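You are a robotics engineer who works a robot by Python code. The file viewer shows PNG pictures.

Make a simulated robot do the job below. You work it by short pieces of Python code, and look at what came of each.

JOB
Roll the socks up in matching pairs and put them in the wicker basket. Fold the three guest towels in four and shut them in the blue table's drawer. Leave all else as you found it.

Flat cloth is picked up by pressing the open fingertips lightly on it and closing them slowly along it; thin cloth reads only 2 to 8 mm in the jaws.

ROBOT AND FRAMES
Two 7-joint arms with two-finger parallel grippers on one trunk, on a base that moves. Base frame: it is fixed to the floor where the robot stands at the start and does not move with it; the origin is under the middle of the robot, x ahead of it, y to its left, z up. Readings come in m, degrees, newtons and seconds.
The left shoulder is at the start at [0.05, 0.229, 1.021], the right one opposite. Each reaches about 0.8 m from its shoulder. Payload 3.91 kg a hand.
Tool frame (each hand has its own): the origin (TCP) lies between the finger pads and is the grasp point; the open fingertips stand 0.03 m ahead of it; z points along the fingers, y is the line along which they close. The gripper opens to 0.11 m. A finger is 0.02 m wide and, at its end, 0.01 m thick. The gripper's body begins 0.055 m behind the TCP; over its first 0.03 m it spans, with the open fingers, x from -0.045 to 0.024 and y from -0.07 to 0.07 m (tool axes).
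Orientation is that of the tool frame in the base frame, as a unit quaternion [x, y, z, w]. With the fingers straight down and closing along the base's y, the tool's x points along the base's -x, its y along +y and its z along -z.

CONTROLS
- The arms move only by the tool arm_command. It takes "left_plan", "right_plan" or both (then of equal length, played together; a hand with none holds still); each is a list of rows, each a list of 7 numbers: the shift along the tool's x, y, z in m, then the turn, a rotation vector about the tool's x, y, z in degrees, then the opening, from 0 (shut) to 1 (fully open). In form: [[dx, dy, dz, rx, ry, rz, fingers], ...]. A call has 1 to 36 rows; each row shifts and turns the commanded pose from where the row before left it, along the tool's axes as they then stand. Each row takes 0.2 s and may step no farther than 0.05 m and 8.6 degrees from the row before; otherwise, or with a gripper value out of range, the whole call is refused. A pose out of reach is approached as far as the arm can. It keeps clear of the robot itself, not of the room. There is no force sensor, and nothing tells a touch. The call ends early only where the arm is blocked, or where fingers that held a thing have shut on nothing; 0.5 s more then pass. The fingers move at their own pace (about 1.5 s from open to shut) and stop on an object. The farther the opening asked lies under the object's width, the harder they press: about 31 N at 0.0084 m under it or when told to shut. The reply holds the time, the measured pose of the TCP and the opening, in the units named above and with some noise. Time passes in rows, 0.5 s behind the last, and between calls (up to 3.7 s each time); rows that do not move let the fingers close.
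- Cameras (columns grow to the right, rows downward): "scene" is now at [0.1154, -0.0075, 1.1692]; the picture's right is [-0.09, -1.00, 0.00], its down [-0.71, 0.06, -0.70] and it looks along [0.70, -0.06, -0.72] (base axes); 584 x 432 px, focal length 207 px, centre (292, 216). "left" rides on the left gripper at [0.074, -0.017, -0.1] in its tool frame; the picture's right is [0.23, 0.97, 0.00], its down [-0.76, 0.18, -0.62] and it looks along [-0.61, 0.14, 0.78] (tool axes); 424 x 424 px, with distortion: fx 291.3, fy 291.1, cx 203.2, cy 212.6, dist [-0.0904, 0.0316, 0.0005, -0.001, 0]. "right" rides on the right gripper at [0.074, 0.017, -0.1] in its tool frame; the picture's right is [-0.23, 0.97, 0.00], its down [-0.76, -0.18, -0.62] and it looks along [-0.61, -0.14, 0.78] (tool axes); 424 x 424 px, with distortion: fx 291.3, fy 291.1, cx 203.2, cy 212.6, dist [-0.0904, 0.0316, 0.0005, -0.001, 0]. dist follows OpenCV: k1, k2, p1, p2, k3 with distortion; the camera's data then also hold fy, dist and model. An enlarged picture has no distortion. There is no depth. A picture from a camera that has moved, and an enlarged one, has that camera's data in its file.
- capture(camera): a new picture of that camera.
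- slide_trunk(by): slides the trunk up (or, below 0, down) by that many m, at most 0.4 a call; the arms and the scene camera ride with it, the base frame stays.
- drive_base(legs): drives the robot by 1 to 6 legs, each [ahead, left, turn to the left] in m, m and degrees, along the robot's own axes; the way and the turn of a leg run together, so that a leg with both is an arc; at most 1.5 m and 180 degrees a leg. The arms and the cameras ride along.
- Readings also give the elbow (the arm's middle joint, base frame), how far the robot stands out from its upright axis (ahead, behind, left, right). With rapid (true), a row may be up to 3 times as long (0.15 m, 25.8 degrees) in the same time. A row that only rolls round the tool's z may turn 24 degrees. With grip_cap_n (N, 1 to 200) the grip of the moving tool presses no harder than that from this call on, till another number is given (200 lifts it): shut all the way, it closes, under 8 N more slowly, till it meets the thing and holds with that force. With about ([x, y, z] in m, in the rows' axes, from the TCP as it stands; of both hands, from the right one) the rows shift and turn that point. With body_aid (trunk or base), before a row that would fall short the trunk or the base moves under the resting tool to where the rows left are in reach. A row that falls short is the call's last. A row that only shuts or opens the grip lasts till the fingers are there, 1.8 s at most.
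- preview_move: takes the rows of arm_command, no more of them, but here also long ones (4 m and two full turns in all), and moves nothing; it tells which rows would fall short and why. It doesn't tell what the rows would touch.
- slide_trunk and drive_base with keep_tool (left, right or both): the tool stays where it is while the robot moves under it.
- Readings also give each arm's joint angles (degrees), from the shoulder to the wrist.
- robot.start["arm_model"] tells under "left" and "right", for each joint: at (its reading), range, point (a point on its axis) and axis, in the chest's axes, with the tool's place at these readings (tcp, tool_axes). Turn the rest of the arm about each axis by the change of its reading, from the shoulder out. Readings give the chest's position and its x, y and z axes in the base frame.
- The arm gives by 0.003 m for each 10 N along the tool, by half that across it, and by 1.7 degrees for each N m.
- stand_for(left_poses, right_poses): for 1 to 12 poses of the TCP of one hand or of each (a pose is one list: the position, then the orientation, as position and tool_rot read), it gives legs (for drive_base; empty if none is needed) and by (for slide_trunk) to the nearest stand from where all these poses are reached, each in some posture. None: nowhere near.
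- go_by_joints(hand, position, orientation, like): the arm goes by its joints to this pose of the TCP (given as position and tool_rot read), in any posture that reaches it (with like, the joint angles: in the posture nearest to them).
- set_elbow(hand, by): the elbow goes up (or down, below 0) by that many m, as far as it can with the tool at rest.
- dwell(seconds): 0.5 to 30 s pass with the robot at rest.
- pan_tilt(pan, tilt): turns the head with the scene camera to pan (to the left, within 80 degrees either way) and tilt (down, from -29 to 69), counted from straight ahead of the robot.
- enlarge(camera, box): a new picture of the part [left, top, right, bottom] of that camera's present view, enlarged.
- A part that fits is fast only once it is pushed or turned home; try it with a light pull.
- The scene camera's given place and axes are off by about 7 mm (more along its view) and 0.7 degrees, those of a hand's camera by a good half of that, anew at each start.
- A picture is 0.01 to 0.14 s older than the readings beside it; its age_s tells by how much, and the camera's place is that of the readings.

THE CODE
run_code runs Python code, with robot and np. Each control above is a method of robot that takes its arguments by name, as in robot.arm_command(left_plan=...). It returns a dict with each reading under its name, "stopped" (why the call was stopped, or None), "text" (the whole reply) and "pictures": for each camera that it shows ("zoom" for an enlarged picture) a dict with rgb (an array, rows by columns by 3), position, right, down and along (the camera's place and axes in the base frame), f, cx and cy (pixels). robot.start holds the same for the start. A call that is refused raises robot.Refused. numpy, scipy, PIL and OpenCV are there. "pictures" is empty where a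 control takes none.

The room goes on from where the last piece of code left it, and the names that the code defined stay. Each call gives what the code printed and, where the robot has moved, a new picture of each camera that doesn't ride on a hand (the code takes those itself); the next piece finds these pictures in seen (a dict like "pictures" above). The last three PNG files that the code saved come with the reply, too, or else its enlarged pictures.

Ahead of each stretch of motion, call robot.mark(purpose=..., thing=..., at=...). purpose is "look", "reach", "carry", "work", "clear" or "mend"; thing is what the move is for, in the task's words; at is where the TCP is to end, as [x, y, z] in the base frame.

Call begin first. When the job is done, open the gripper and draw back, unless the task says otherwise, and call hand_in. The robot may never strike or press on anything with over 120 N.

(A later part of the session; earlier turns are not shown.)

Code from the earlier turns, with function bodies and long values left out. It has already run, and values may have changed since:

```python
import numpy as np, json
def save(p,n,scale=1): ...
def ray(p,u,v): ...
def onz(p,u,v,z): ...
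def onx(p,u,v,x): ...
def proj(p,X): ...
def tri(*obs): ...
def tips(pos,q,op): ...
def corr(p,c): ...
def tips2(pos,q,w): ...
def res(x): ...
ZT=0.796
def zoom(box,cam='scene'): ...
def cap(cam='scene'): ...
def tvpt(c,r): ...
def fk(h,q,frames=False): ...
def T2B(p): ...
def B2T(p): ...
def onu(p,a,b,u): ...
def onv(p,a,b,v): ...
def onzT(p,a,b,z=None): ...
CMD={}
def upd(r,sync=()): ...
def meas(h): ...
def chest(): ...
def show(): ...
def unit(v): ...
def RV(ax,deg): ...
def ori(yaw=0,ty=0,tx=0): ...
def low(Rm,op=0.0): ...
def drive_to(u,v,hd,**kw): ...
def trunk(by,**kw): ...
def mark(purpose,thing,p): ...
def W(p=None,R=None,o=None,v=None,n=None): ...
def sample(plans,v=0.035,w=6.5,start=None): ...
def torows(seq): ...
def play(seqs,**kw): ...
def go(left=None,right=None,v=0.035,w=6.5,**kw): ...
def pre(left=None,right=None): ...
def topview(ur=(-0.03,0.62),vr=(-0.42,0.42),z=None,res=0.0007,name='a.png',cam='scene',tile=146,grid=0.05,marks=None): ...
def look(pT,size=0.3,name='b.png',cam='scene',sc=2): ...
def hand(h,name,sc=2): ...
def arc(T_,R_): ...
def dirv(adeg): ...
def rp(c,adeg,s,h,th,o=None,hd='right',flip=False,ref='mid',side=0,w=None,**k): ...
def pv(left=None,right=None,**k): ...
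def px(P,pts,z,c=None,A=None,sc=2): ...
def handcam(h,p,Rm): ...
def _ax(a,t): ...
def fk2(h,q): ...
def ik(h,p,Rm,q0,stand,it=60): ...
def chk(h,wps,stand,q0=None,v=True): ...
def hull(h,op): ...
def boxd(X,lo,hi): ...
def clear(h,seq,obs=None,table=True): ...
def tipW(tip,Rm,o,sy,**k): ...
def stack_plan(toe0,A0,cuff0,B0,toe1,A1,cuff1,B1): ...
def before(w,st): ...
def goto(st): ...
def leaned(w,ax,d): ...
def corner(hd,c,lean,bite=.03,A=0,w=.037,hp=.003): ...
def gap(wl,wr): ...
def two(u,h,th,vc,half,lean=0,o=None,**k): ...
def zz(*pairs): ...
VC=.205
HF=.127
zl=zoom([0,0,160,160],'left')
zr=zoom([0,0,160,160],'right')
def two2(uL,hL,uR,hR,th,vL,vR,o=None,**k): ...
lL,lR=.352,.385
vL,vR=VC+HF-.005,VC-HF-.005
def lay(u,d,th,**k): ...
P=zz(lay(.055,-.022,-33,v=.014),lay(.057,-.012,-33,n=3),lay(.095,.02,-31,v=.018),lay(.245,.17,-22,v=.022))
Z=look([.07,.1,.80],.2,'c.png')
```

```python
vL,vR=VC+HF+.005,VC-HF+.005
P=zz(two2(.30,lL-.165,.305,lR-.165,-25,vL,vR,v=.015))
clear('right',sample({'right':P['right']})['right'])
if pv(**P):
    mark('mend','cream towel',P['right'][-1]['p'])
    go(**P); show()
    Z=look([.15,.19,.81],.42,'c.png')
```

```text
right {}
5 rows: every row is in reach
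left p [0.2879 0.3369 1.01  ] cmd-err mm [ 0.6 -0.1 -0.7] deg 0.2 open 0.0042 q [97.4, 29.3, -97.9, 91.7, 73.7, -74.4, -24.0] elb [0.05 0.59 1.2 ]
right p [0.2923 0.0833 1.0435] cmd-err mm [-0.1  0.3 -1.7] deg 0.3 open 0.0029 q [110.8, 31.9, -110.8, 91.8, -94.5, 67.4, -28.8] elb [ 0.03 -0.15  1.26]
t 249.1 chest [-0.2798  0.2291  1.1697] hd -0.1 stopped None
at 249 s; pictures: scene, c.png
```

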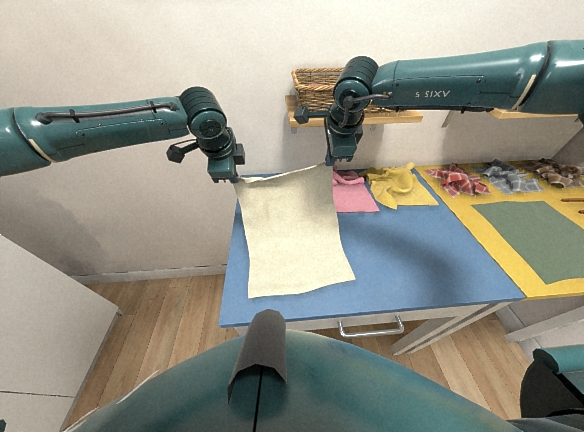

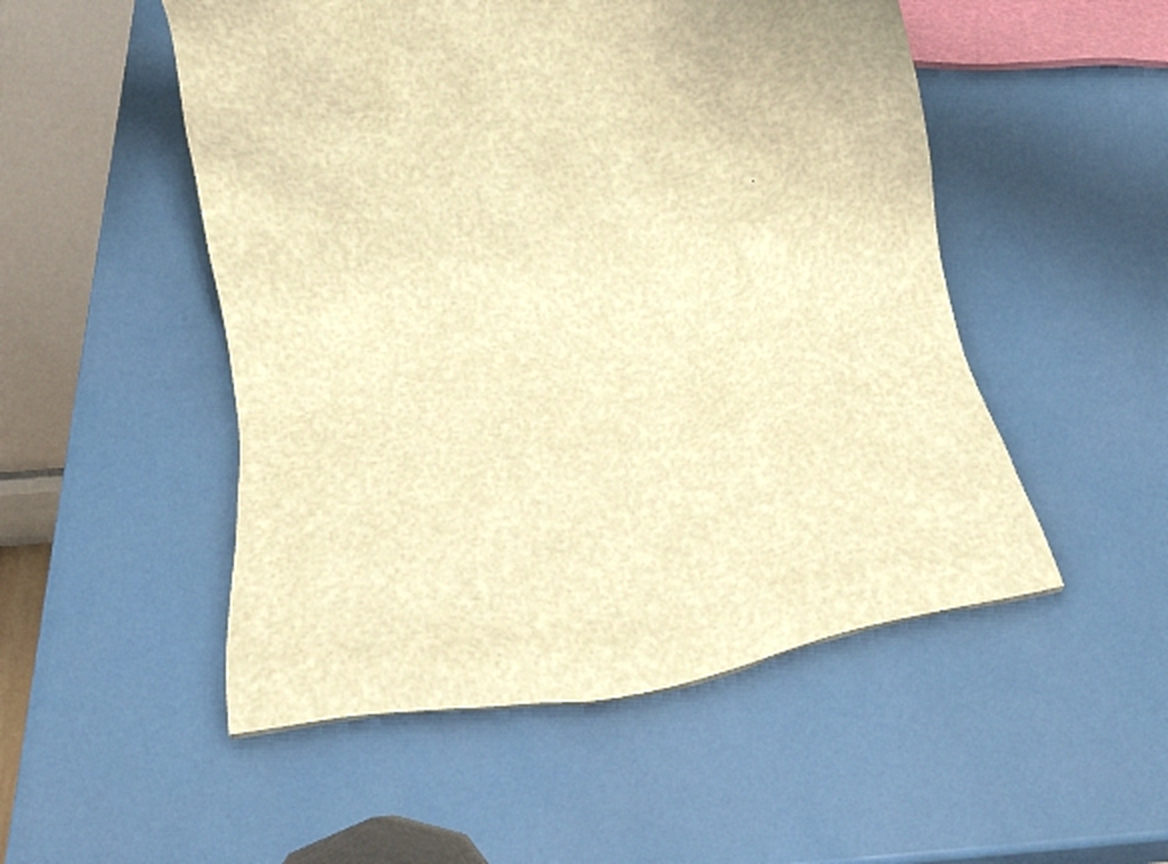

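```python
cl=onzT(Z,229/2,733/2,ZT+.004); cr=onzT(Z,1063/2,585/2,ZT+.004); print(cl,cr); px(Z,[(238,440),(965,360),(215,290),(938,240)],ZT+.004)
tl=(cl[0]+.02,cl[1]-.012); tr=(cr[0]+.008,cr[1]+.012)
def mix(f,hL,hR,th,**k):
    g=min(1,f*1.3)
    return two2(.30+(tl[0]-.30)*f,hL,.305+(tr[0]-.305)*f,hR,th,vL+(tl[1]-vL)*g,vR+(tr[1]-vR)*g,**k)
P=zz(mix(.3,.155,.18,-24),mix(.68,.095,.11,-24),mix(1,.022,.022,-24,v=.02))
if pv(**P):
    mark('work','cream towel',P['right'][-1]['p'])
    go(**P,v=.025); show()
    PL=hand('left','a.png'); PR=hand('right','b.png'); Z=look([.15,.19,.81],.42,'c.png')
```

```text
[0.0549 0.3122 0.8   ] [0.082  0.0326 0.8   ]
(238, 440) [0.163 0.316 0.8  ] 
(965, 360) [0.175 0.043 0.8  ] 
(215, 290) [0.232 0.329 0.8  ] 
(938, 240) [0.232 0.039 0.8  ] 
12 rows: every row is in reach
left p [0.063  0.2999 0.845 ] cmd-err mm [ 0.3 -0.3 -0.9] deg 0.1 open 0.0042 q [79.4, 26.6, -113.7, 127.4, 41.0, -81.9, 21.5] elb [0.05 0.58 1.11]
right p [0.0778 0.0445 0.8463] cmd-err mm [-0.  -0.1 -1.1] deg 0.1 open 0.0029 q [89.1, 49.0, -125.4, 133.3, -143.1, 67.5, 11.0] elb [-0.02 -0.22  1.16]
t 252.9 chest [-0.2797  0.2292  1.1698] hd -0.1 stopped None
at 253 s; pictures: scene, a.png, b.png, c.png
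```

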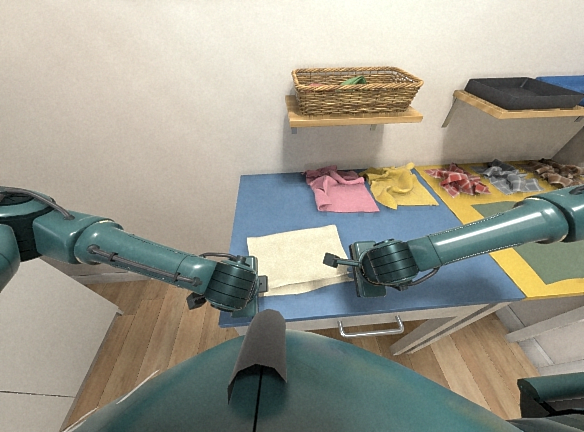

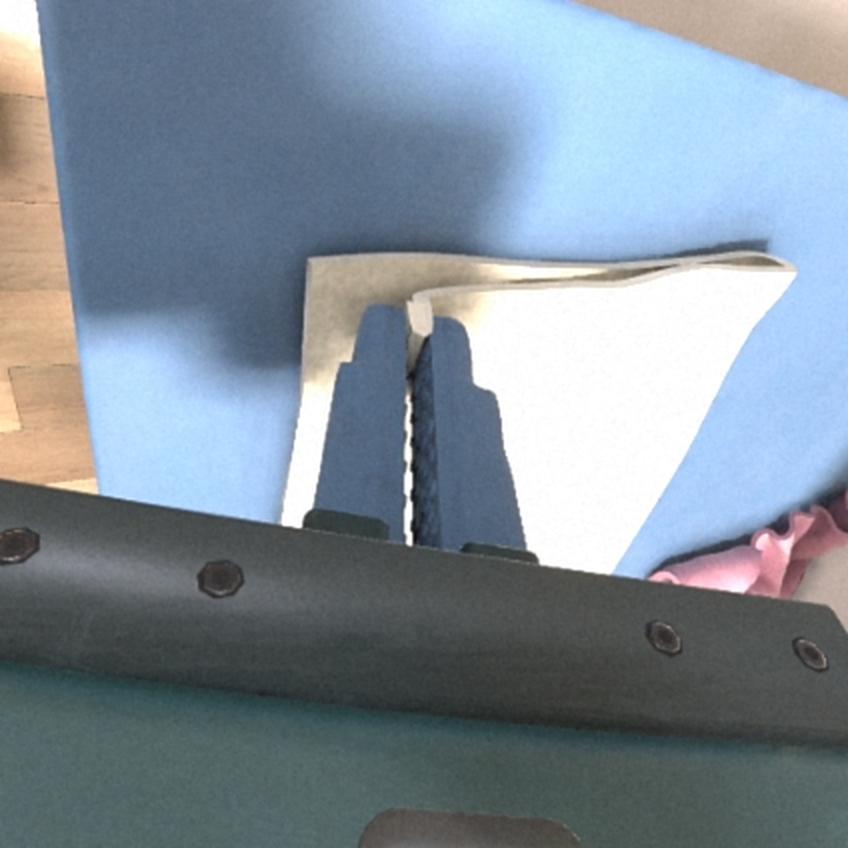

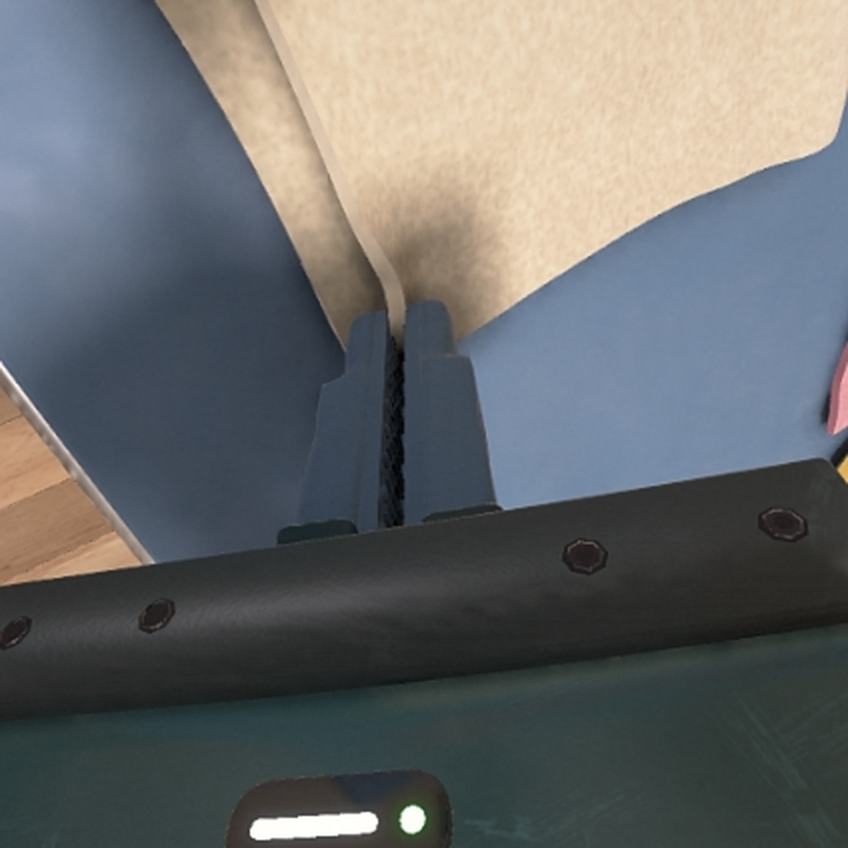

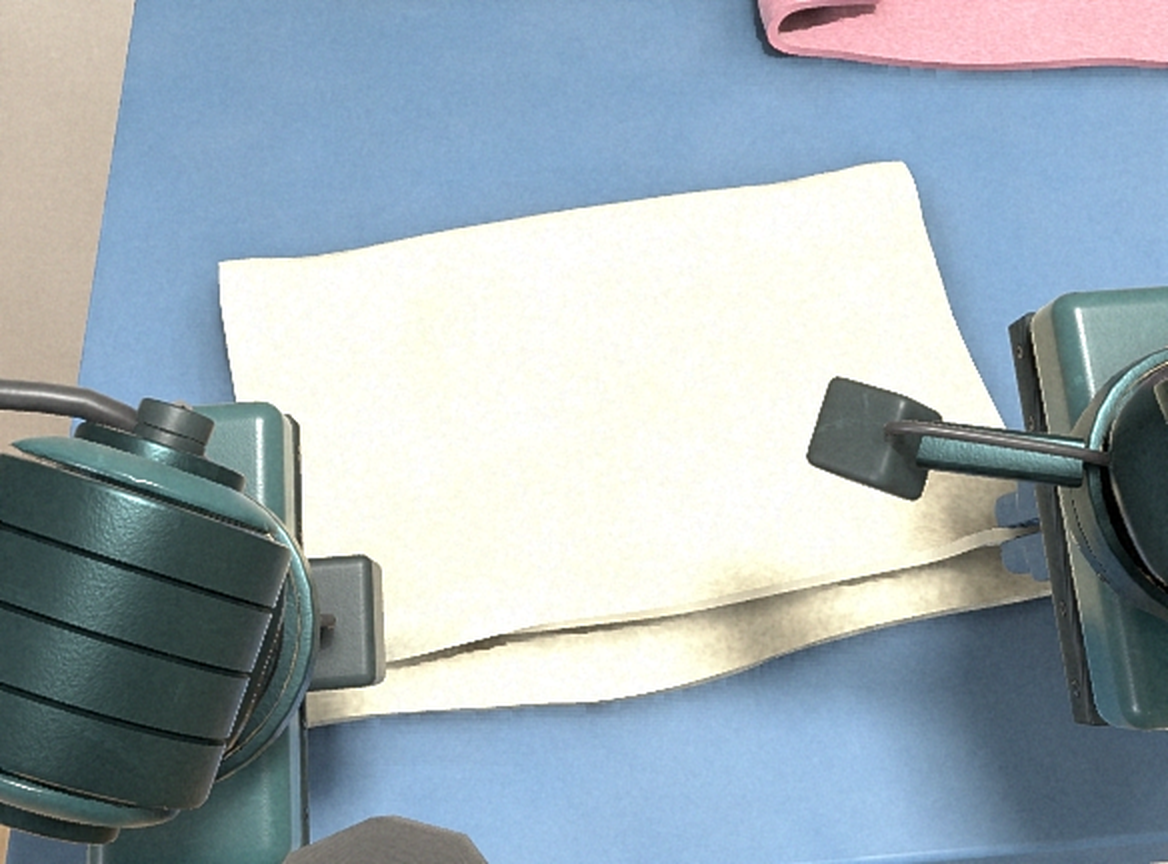

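```python
uL,uR=tl[0]-.007,tr[0]-.008
P=zz(two2(uL,.012,uR,.012,-26,tl[1]+.002,tr[1]-.001,v=.01),two2(uL+.002,.017,uR+.002,.017,-18,tl[1]+.002,tr[1]-.001,o=.03,ref='front',n=3),two2(uL-.012,.06,uR-.012,.06,-14,tl[1],tr[1],o=.034,ref='front'))
hl=W([.075,.16,.925],ori(-15,ty=-6),.036); hr=W([.245,-.0,.925],ori(-165,ty=-5),.036)
P['left'].append(hl); P['right'].append(hr)
sq=sample(P); print(min(gap(W(a[0],a[1],.04),W(b[0],b[1],.04)) for a,b in zip(sq['left'],sq['right'])))
if pv(**P):
    mark('reach','cream towel',[.25,.05,.83])
    go(**P); show()
    PL=hand('left','a.png'); PR=hand('right','b.png'); Z=look([.15,.17,.81],.45,'c.png')
```

```text
0.08293376948064772
19 rows: every row is in reach
left p [0.0745 0.1602 0.9238] cmd-err mm [-0.5  0.2 -1.2] deg 0.1 open 0.0363 q [76.5, 5.1, -88.0, 102.7, 71.0, -92.8, 81.7] elb [0.07 0.46 1.1 ]
right p [ 0.2445 -0.0003  0.9238] cmd-err mm [-0.5 -0.3 -1.2] deg 0.4 open 0.0363 q [94.8, 36.9, -108.3, 79.7, -81.3, 80.3, 25.7] elb [ 0.03 -0.17  1.18]
t 257.2 chest [-0.2799  0.2292  1.1702] hd -0.1 stopped None
at 257 s; pictures: scene, a.png, b.png, c.png
```

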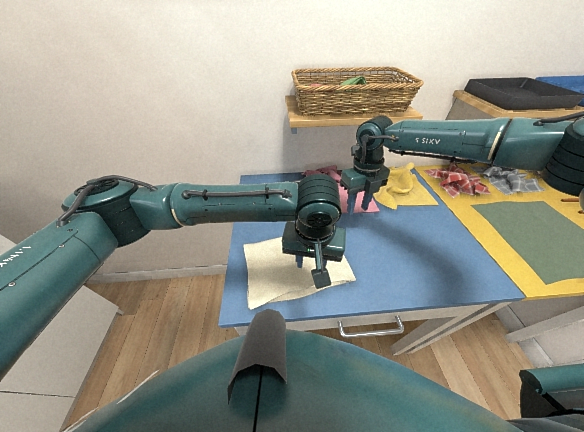

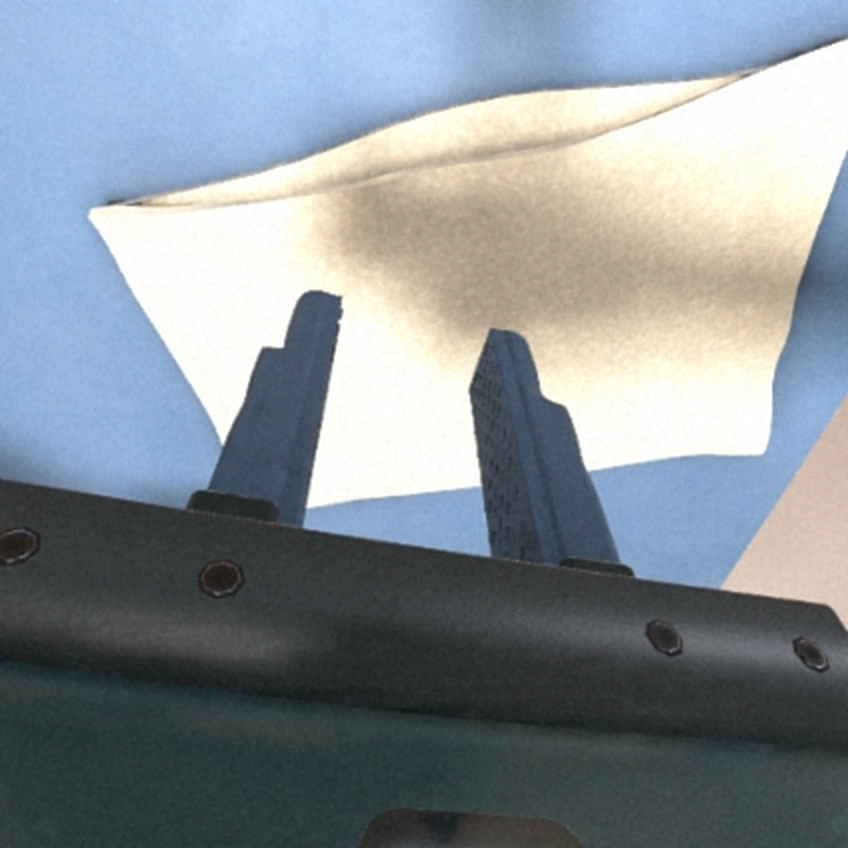

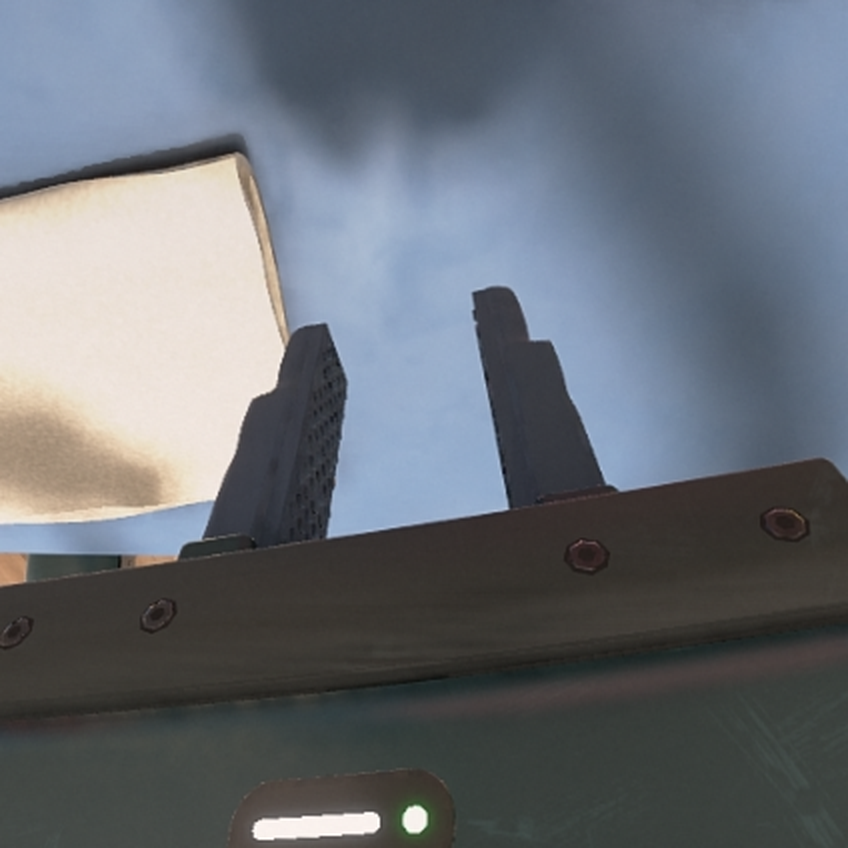

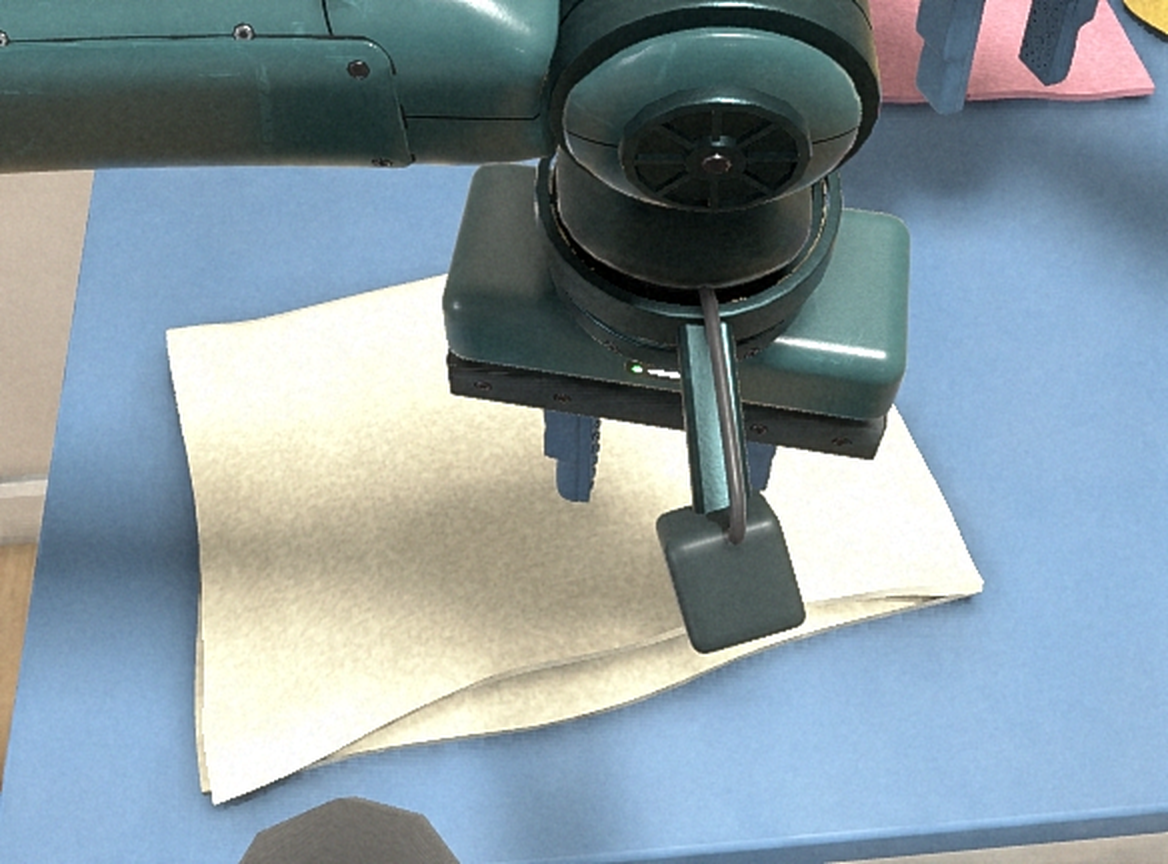

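```python
NR=onzT(Z,983/2,585/2,ZT+.009); NL=onzT(Z,207/2,797/2,ZT+.008); FLc=onzT(Z,167/2,329/2,ZT+.014); FRc=onzT(PR,241/2,153/2,ZT+.014)
print(NR,NL,FLc,FRc,onzT(PL,90/2,212/2,ZT+.009),onzT(PL,768/2,453/2,ZT+.014),onzT(PR,288/2,340/2,ZT+.006))
def pinch2(hd,c,A,flip,lean,bite=.028,hp=.007,w=.037):
    f=lambda s,h,th,o,**k: leaned(rp(c,A,s,h,th,o,hd=hd,flip=flip,ref='front',**k),dirv(A),lean)
    return [f(bite-.004,.04,-9,w),f(bite,hp,-9,w,v=.018),f(bite,hp-.004,-12,0,n=7),W(n=1)]
def fold2(hd,c0,c1,A0,A1,flip,lean,th1,bite=.028,back=.02):
    p0=np.array(c0[:2])+dirv(A0)[:2]*bite; p1=np.array(c1[:2])-dirv(A1)[:2]*back; D=np.linalg.norm(p1-p0); out=[]
    for f,h,k in((.12,.24,{}),(.5,.44,{}),(.86,.24,{}),(1,0,dict(v=.018))):
        A_=A0+(A1-A0)*f
        out.append(leaned(rp(p0+(p1-p0)*f,A_,0,max(h*D,.026),-12+(th1+12)*f,hd=hd,flip=flip,**k),dirv(A_),lean))
    return out
l=pinch2('left',(NR[0]+.015,NR[1]),96,False,-8); r=pinch2('right',(FRc[0]-.02,FRc[1]-.002),92,True,3)
l2=fold2('left',(NR[0]+.015,NR[1]),(NL[0]+.015,NL[1]),96,96,False,-8,22); r2=fold2('right',(FRc[0]-.02,FRc[1]-.002),(FLc[0]-.02,FLc[1]),92,96,True,3,12)
print(l[1]['R'][:,2],r[1]['R'][:,2])
sq=sample(dict(left=l+l2,right=r+r2)); print(min(gap(W(a[0],a[1],.04),W(b[0],b[1],.04)) for a,b in zip(sq['left'],sq['right'])))
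pv(left=l+l2,right=r+r2)
```

```text
[0.0787 0.0335 0.805 ] [0.0278 0.3084 0.804 ] [0.2139 0.3348 0.81  ] [0.2605 0.056  0.81  ] [0.0772 0.0335 0.805 ] [0.2108 0.3383 0.81  ] [0.1765 0.0488 0.802 ]
[ 0.1204  0.1699 -0.9781] [-0.0571  0.1545 -0.9863]
0.05882962640589348
25 rows: left hand would fall short: row 4, 5 (row 4: joint 2 at its end (1 is at the shoulder); short by 0.011 m and 1.0 degrees; another posture of the arm reaches the last pose; with body_aid the robot looks for a place from which the rows are in reach)
at 257 s; pictures: scene
```

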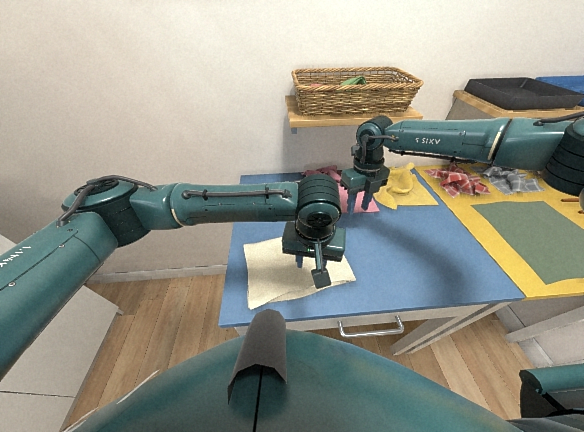

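```python
def pinch2(hd,c,A,flip,lean,bite=.028,hp=.006,w=.037,th=-8):
    f=lambda s,h,th,o,**k: leaned(rp(c,A,s,h,th,o,hd=hd,flip=flip,ref='front',**k),dirv(A),lean)
    return [f(bite-.002,.04,th+2,w),f(bite,hp,th,w,v=.018),f(bite,hp-.003,th-1,0,n=7),W(n=1)]
def fold2(hd,c0,c1,A0,A1,flip,le0,le1,th1,bite=.028,back=.02):
    p0=np.array(c0[:2])+dirv(A0)[:2]*bite; p1=np.array(c1[:2])-dirv(A1)[:2]*back; D=np.linalg.norm(p1-p0); out=[]
    for f,h,k in((.12,.24,{}),(.5,.44,{}),(.86,.24,{}),(1,0,dict(v=.018))):
        A_=A0+(A1-A0)*f
        out.append(leaned(rp(p0+(p1-p0)*f,A_,0,max(h*D,.028),-8+(th1+8)*f,hd=hd,flip=flip,**k),dirv(A_),le0+(le1-le0)*f))
    return out
aL=(NR[0]+.015,NR[1]); aR=(FRc[0]-.02,FRc[1]-.002)
l=pinch2('left',aL,96,False,-1,th=-7); r=pinch2('right',aR,94,True,6)
l2=fold2('left',aL,(NL[0]+.015,NL[1]),96,100,False,-1,-6,22); r2=fold2('right',aR,(FLc[0]-.02,FLc[1]),94,100,True,6,3,14)
sq=sample(dict(left=l+l2,right=r+r2)); print(min(gap(W(a[0],a[1],.04),W(b[0],b[1],.04)) for a,b in zip(sq['left'],sq['right'])))
if pv(left=l+l2,right=r+r2):
    go(left=l,right=r); show()
    PL=hand('left','a.png'); PR=hand('right','b.png'); Z=look([.15,.17,.81],.45,'c.png')
```

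```text
0.054189822538435344
25 rows: left hand would fall short: row 5, 6 (row 5: joint 2 at its end (1 is at the shoulder); short by 0.01 m and 1.0 degrees; another posture of the arm reaches the last pose; with body_aid the robot looks for a place from which the rows are in reach)
at 257 s; pictures: scene
```

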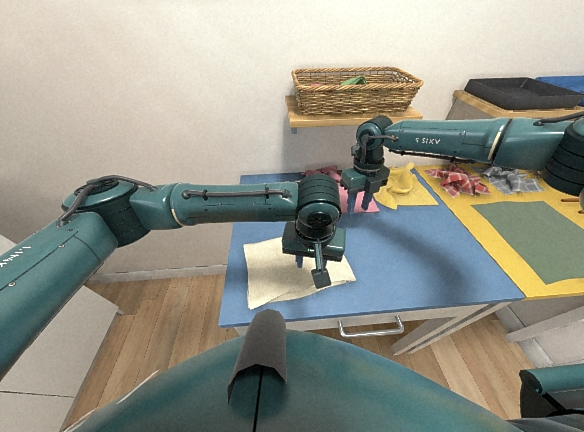

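```python
l=pinch2('left',aL,96,False,-3,th=-7); r=pinch2('right',aR,94,True,4)
l2=fold2('left',aL,(NL[0]+.015,NL[1]),96,100,False,-3,-8,22); r2=fold2('right',aR,(FLc[0]-.02,FLc[1]),94,100,True,4,0,8)
for st in[(-.28,.229,1.17),(-.275,.2,1.17),(-.27,.195,1.15)]:
    print(st); chk('left',[l[1],l[2],l2[-1]],st); chk('right',[r[1],r2[-1]],st)
```

```text
(-0.28, 0.229, 1.17)
[0.092 0.039 0.83 ] [ 65. -23. -92.  53.  63. -91.  87.] err 0.027 2.6 margin 0 j2 elb [0.02 0.32 1.05]
[0.09  0.057 0.83 ] [ 67. -22. -93.  59.  65. -92.  89.] err 0.000 0.0 margin 1 j2 elb [0.03 0.32 1.06]
[0.041 0.299 0.853] [ 61.  45. -92. 131.  48. -66.  99.] err 0.000 0.0 margin 13 j4 elb [-0.03  0.66  1.06]
[0.242 0.06  0.832] [  83.   31. -108.   74.  -81.   66.   36.] err 0.000 0.0 margin 39 j3 elb [ 0.04 -0.14  1.13]
[0.197 0.319 0.856] [  80.  -12. -101.   55.  -98.   84.   59.] err 0.000 0.0 margin 11 j2 elb [0.06 0.08 1.11]
(-0.275, 0.2, 1.17)
[0.092 0.039 0.83 ] [ 67. -19. -94.  64.  66. -91.  91.] err 0.000 0.0 margin 4 j2 elb [0.04 0.31 1.06]
[0.09  0.057 0.83 ] [ 68. -16. -95.  69.  67. -92.  93.] err 0.000 0.0 margin 7 j2 elb [0.05 0.33 1.06]
[0.041 0.299 0.853] [ 63.  51. -95. 134.  49. -62.  96.] err 0.000 0.0 margin 10 j4 elb [-0.04  0.66  1.07]
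[0.242 0.06  0.832] [  83.   28. -108.   75.  -81.   66.   40.] err 0.000 0.0 margin 39 j3 elb [ 0.05 -0.16  1.13]
[0.197 0.319 0.856] [ 78. -18. -99.  48. -99.  85.  57.] err 0.000 0.0 margin 5 j2 elb [0.06 0.08 1.11]
(-0.27, 0.195, 1.15)
[0.092 0.039 0.83 ] [ 71. -17. -95.  69.  70. -92.  94.] err 0.000 0.0 margin 6 j2 elb [0.05 0.31 1.05]
[0.09  0.057 0.83 ] [ 72. -15. -96.  73.  71. -92.  96.] err 0.000 0.0 margin 8 j2 elb [0.06 0.33 1.06]
[0.041 0.299 0.853] [ 68.  53. -97. 137.  52. -62.  98.] err 0.000 0.0 margin 7 j4 elb [-0.03  0.66  1.07]
[0.242 0.06  0.832] [  85.   29. -107.   78.  -81.   67.   43.] err 0.000 0.0 margin 40 j3 elb [ 0.06 -0.17  1.12]
[0.197 0.319 0.856] [ 80. -18. -98.  50. -98.  87.  59.] err 0.000 0.0 margin 5 j2 elb [0.06 0.08 1.1 ]
at 257 s; pictures: none, as the robot has not moved
```

```python
drive_to(-.27,.2,0)
if pv(left=l+l2,right=r+r2):
    go(left=l,right=r); show()
    PL=hand('left','a.png'); PR=hand('right','b.png'); Z=look([.15,.17,.81],.45,'c.png')
```

```text
25 rows: every row is in reach
left p [0.0907 0.0565 0.8323] cmd-err mm [ 1.1 -0.6  2.8] deg 0.3 open 0.0042 q [68.3, -15.9, -95.4, 69.4, 67.4, -91.7, 93.7] elb [0.05 0.32 1.06]
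right p [0.2405 0.0776 0.8329] cmd-err mm [-0.5  0.2  1.9] deg 0.4 open 0.0048 q [82.3, 27.1, -106.2, 75.8, -82.1, 66.1, 42.6] elb [ 0.06 -0.15  1.13]
t 261.8 chest [-0.2708  0.2001  1.1701] hd 0.0 stopped None
at 262 s; pictures: scene, a.png, b.png, c.png
```

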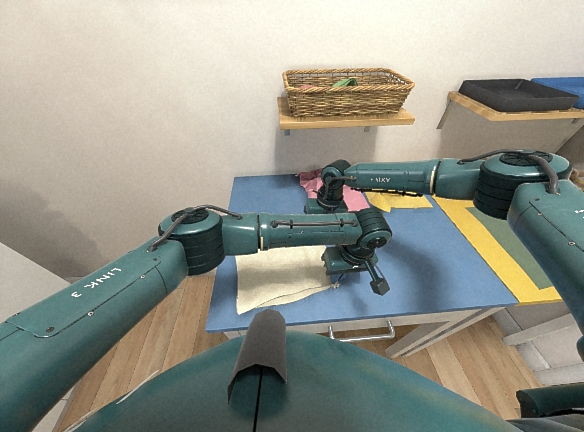

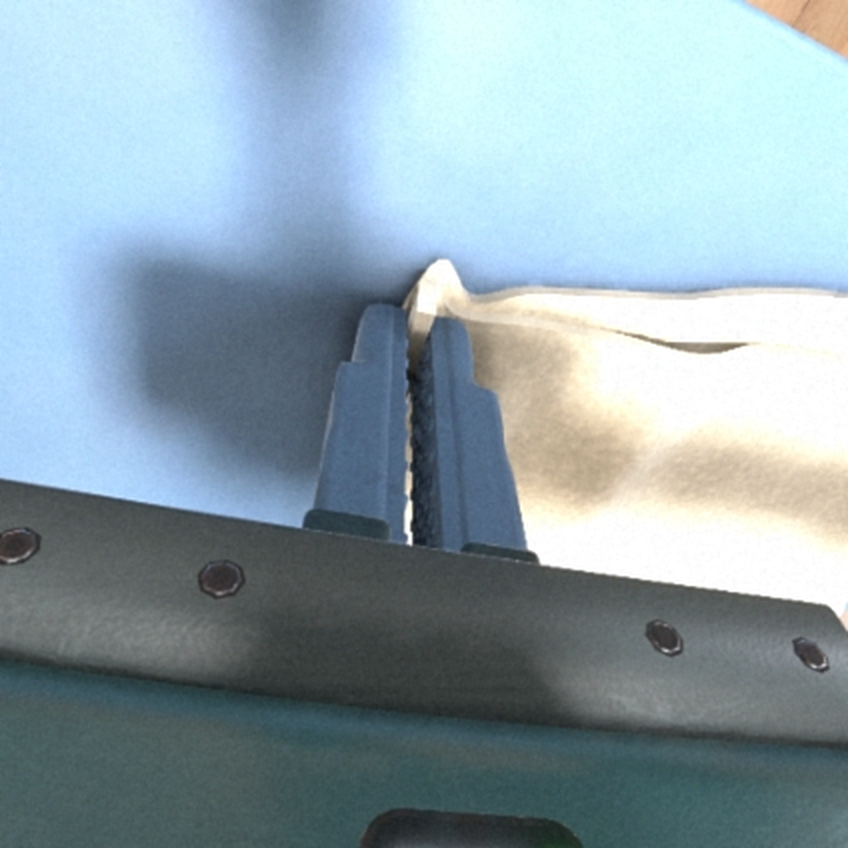

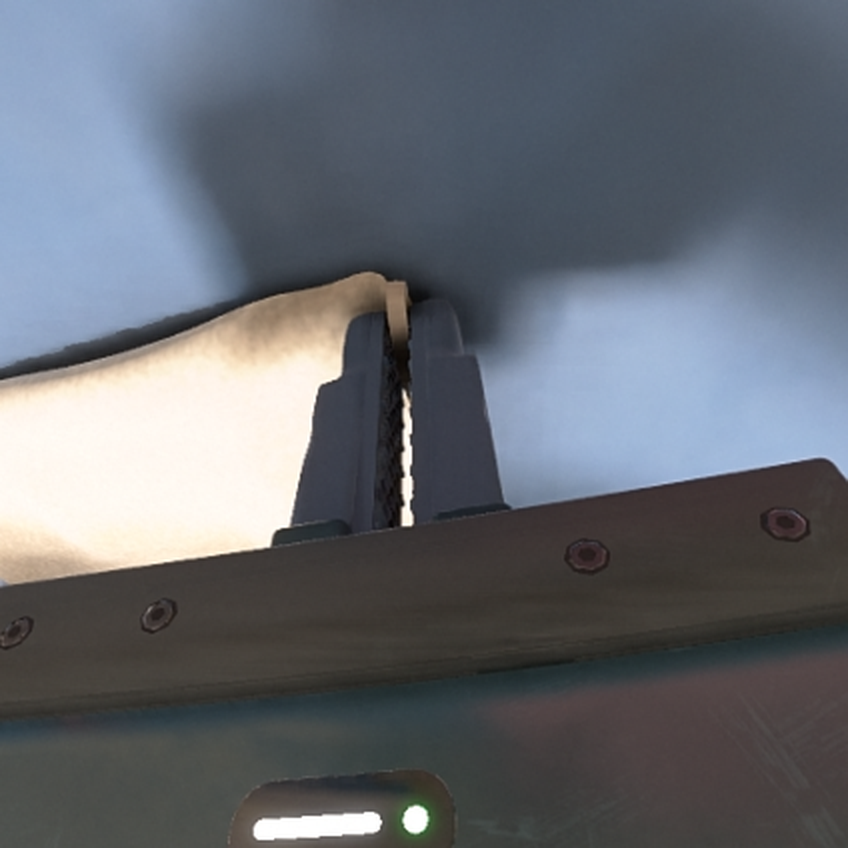

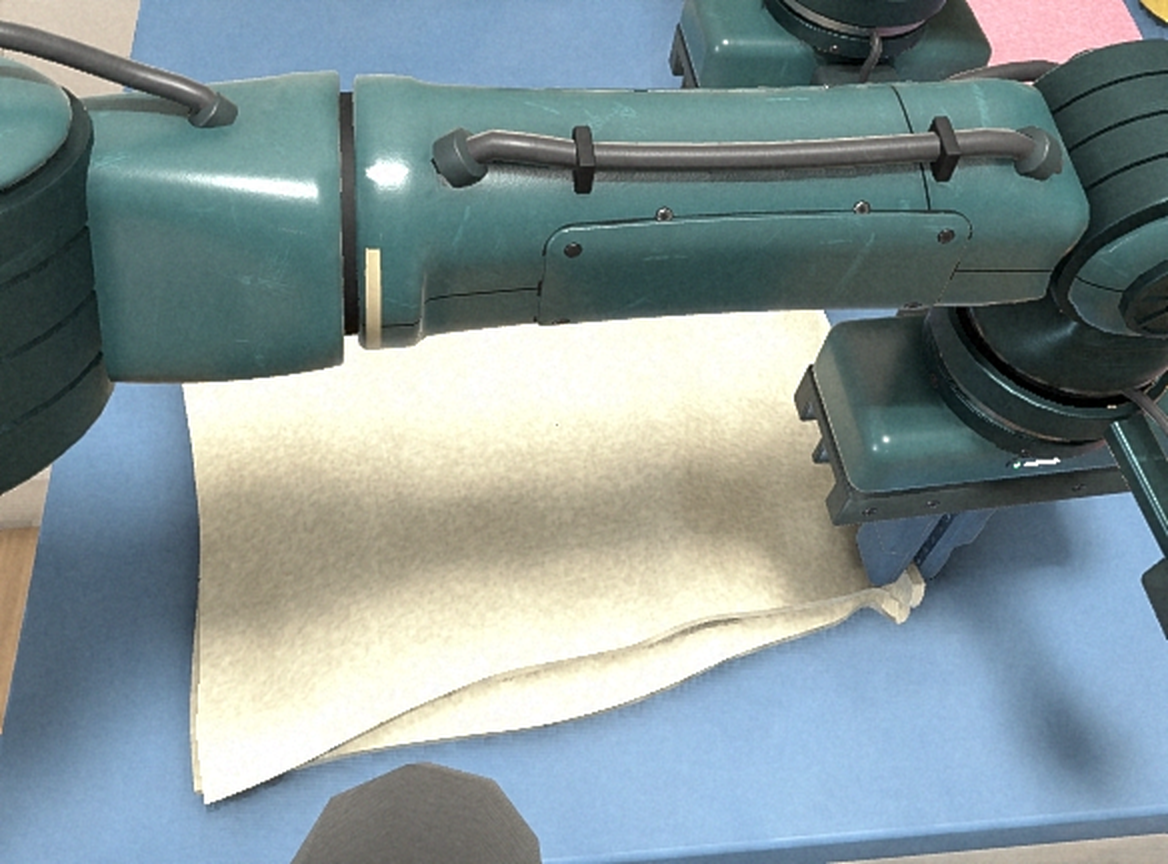

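```python
mark('work','cream towel',r2[-1]['p'])
go(left=l2[:2],right=r2[:2],v=.025); show()
PL=hand('left','a.png'); PR=hand('right','b.png'); Z=look([.15,.17,.83],.45,'c.png')
```

```text
left p [0.0653 0.1783 0.9293] cmd-err mm [0.1 0.  0.5] deg 0.3 open 0.0033 q [73.0, 16.3, -84.8, 116.7, 68.2, -92.2, 106.0] elb [0.07 0.5  1.08]
right p [0.2196 0.1988 0.9329] cmd-err mm [0.6 0.2 0.5] deg 0.2 open 0.0044 q [93.8, 9.3, -104.4, 76.4, -80.9, 78.5, 58.4] elb [ 0.09 -0.06  1.18]
t 264.0 chest [-0.2702  0.2     1.1695] hd 0.0 stopped None
at 264 s; pictures: scene, a.png, b.png, c.png
```

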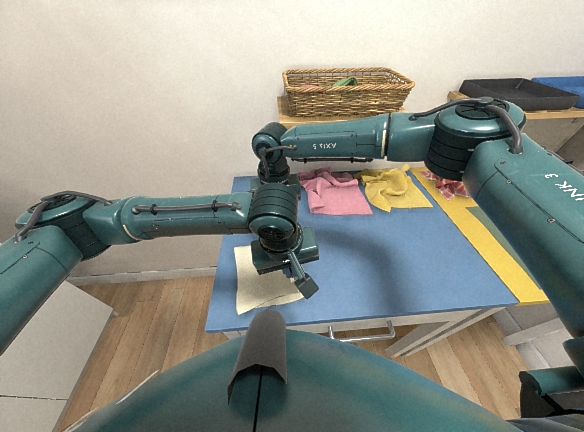

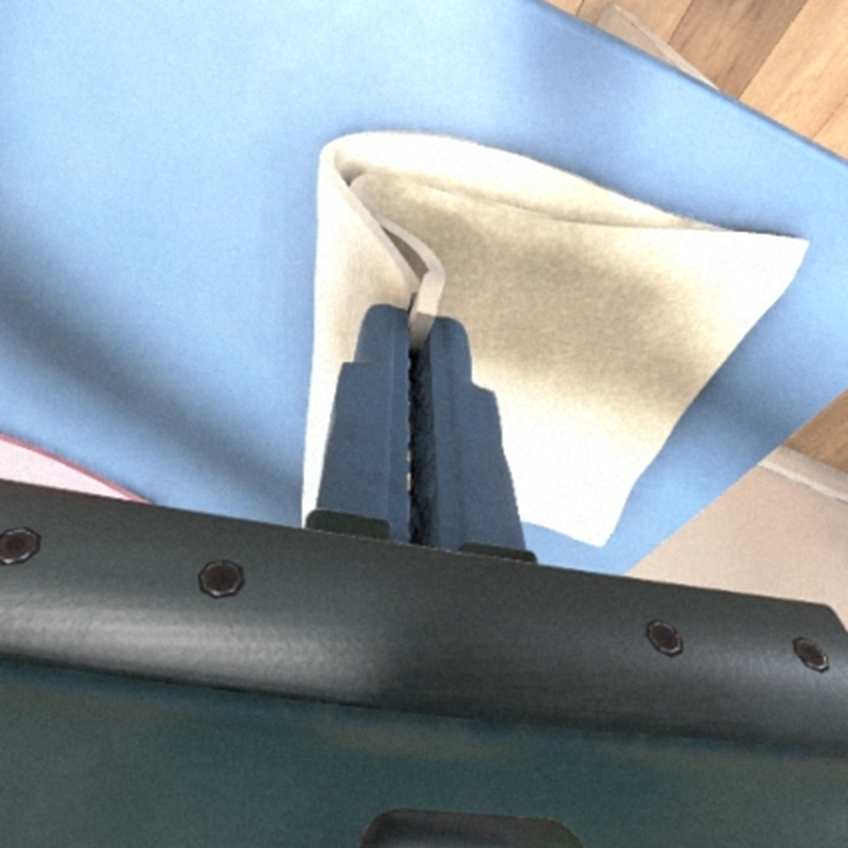

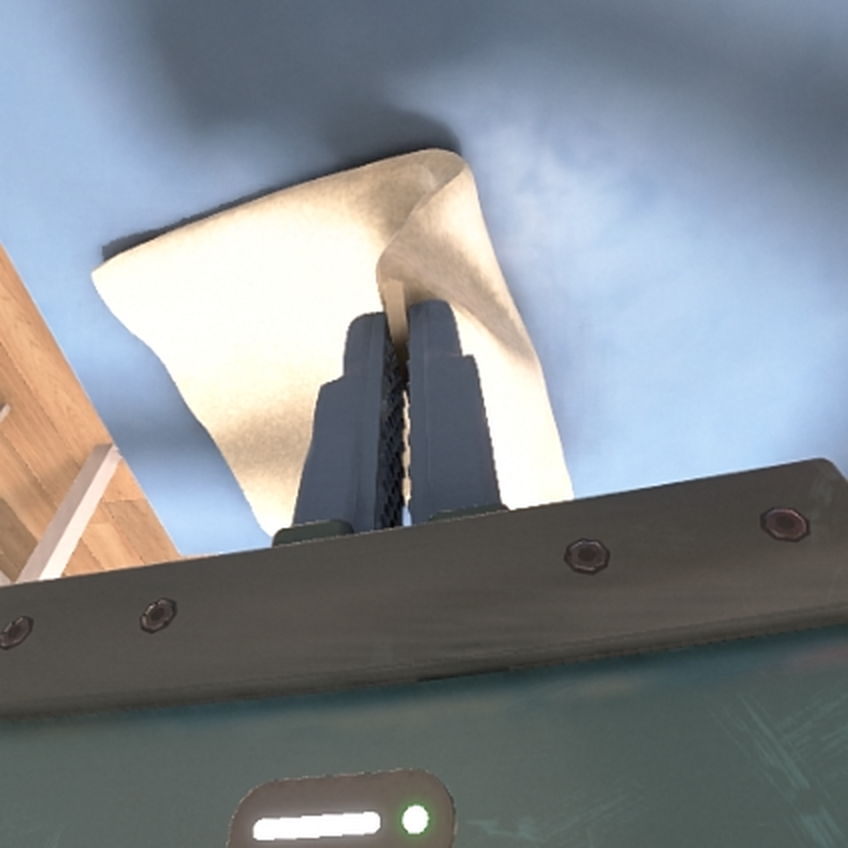

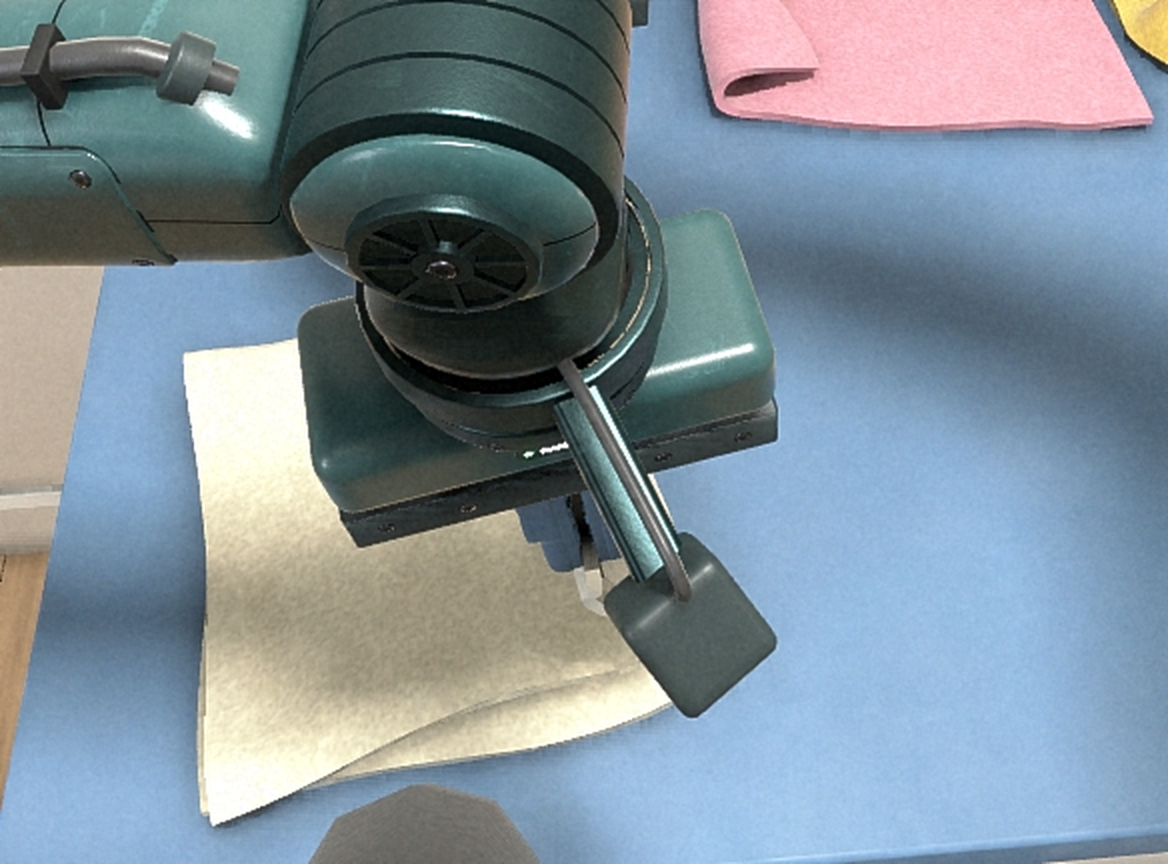

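```python
go(left=l2[2:],right=r2[2:],v=.025); show()
PL=hand('left','a.png'); PR=hand('right','b.png'); Z=look([.13,.24,.81],.35,'c.png')
```

```text
left p [0.0401 0.2999 0.8529] cmd-err mm [-0.5  0.7 -0.1] deg 0.2 open 0.0026 q [56.8, 51.8, -89.0, 134.4, 48.2, -65.2, 94.3] elb [-0.05  0.66  1.06]
right p [0.1961 0.3196 0.8559] cmd-err mm [-0.6  0.3  0.2] deg 0.3 open 0.0042 q [84.1, -18.3, -110.4, 49.9, -86.4, 78.8, 59.0] elb [0.07 0.09 1.13]
t 266.0 chest [-0.2704  0.2002  1.1695] hd 0.0 stopped None
at 266 s; pictures: scene, a.png, b.png, c.png
```

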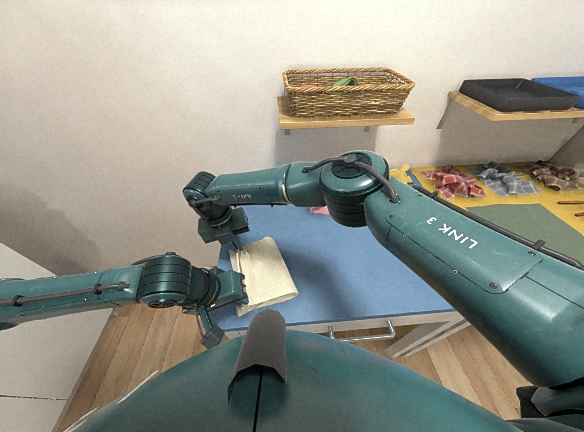

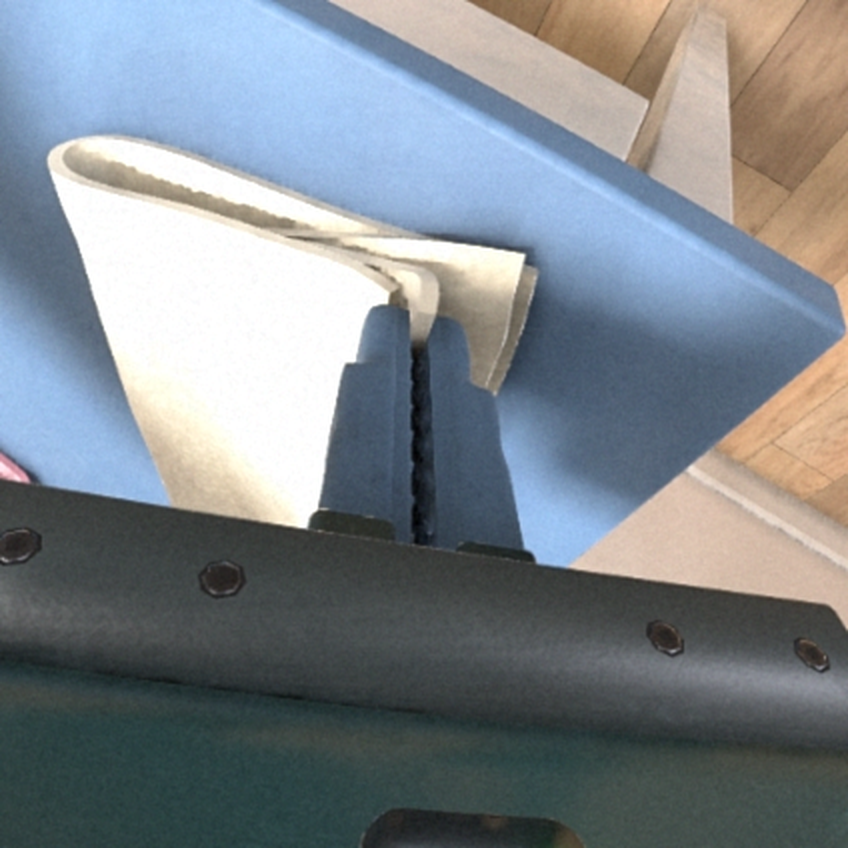

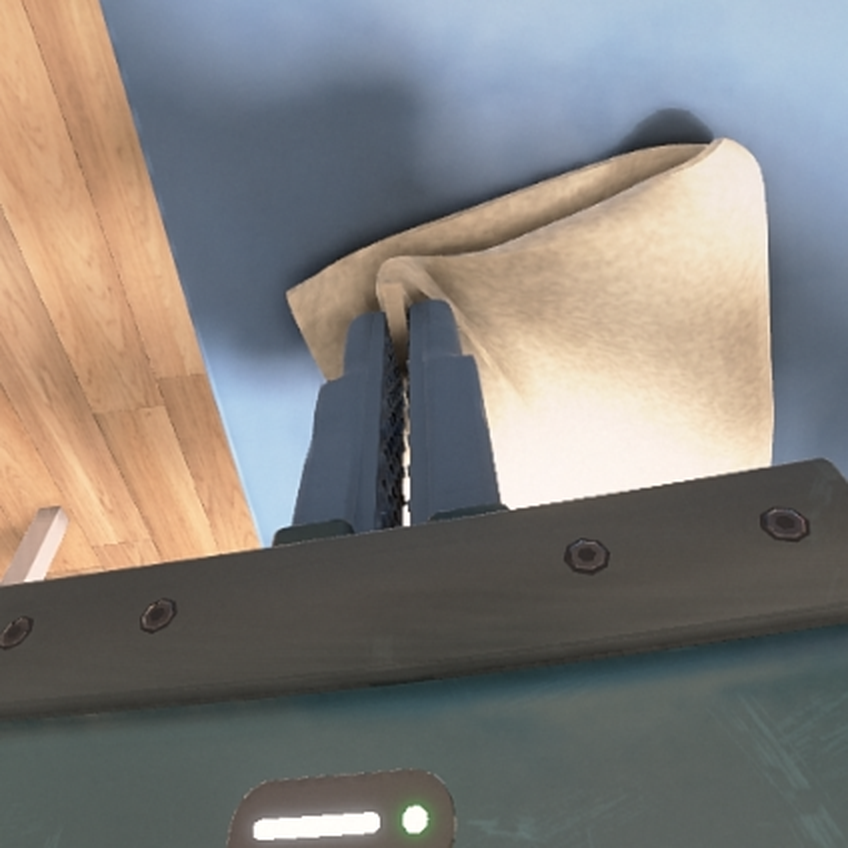

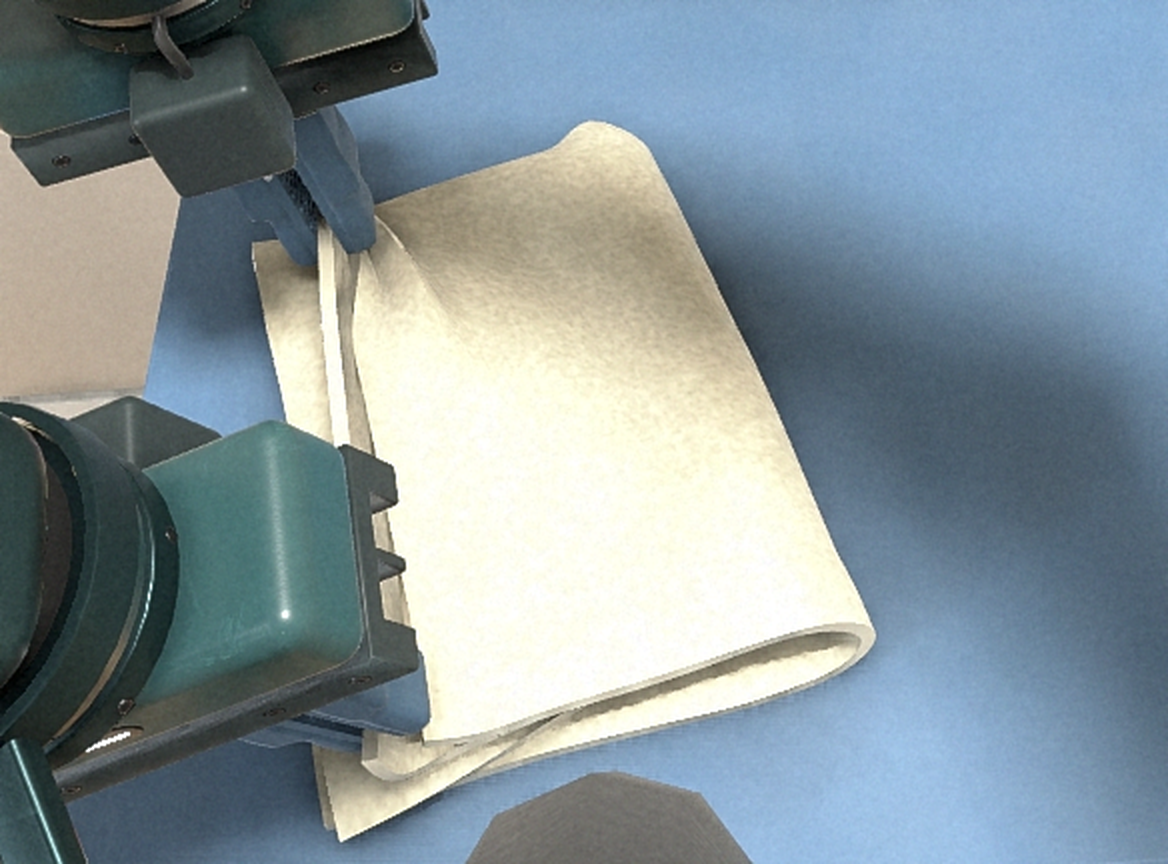

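```python
def release(hd,sy,dz=-.006,fw=.004,op=.034,up=.06):
    "sy: +1 if the finger on the tool's +y side is the outer one, which opens away"
    p,Rm=CMD[hd]; y=Rm[:,1]*sy; yh=unit([y[0],y[1],0]); a=p+yh*fw+[0,0,dz]
    b=a+yh*op/2+[0,0,.006]
    return [W(a,v=.01),W(b,o=op,n=3),W(b+yh*.012+[0,0,up])]
l=release('left',1); r=release('right',-1,fw=.002)
r[1]['R']=leaned(rp((0,0),100,0,0,0,flip=True),dirv(100),0)['R']; r[2]['p']=r[1]['p']+[0,0,.06]
l.append(W([.12,.32,.97],ori(-50))); r.append(W([.22,.12,.95],ori(-125)))
if pv(left=l,right=r):
    mark('clear','cream towel',r[-1]['p'])
    go(left=l,right=r); show()
    PL=hand('left','a.png'); Z=look([.13,.24,.81],.35,'c.png')
```

```text
17 rows: every row is in reach
left p [0.1202 0.3203 0.9703] cmd-err mm [0.2 0.3 0.3] deg 0.2 open 0.0341 q [84.9, 38.9, -86.0, 115.9, 86.9, -92.3, 26.7] elb [0.03 0.61 1.15]
right p [0.22   0.1202 0.9505] cmd-err mm [-0.   0.2  0.5] deg 0.2 open 0.0341 q [96.3, 23.6, -104.0, 88.3, -83.6, 78.6, 8.3] elb [ 0.07 -0.13  1.2 ]
t 270.0 chest [-0.2704  0.2003  1.1694] hd 0.0 stopped None
at 270 s; pictures: scene, a.png, c.png
```

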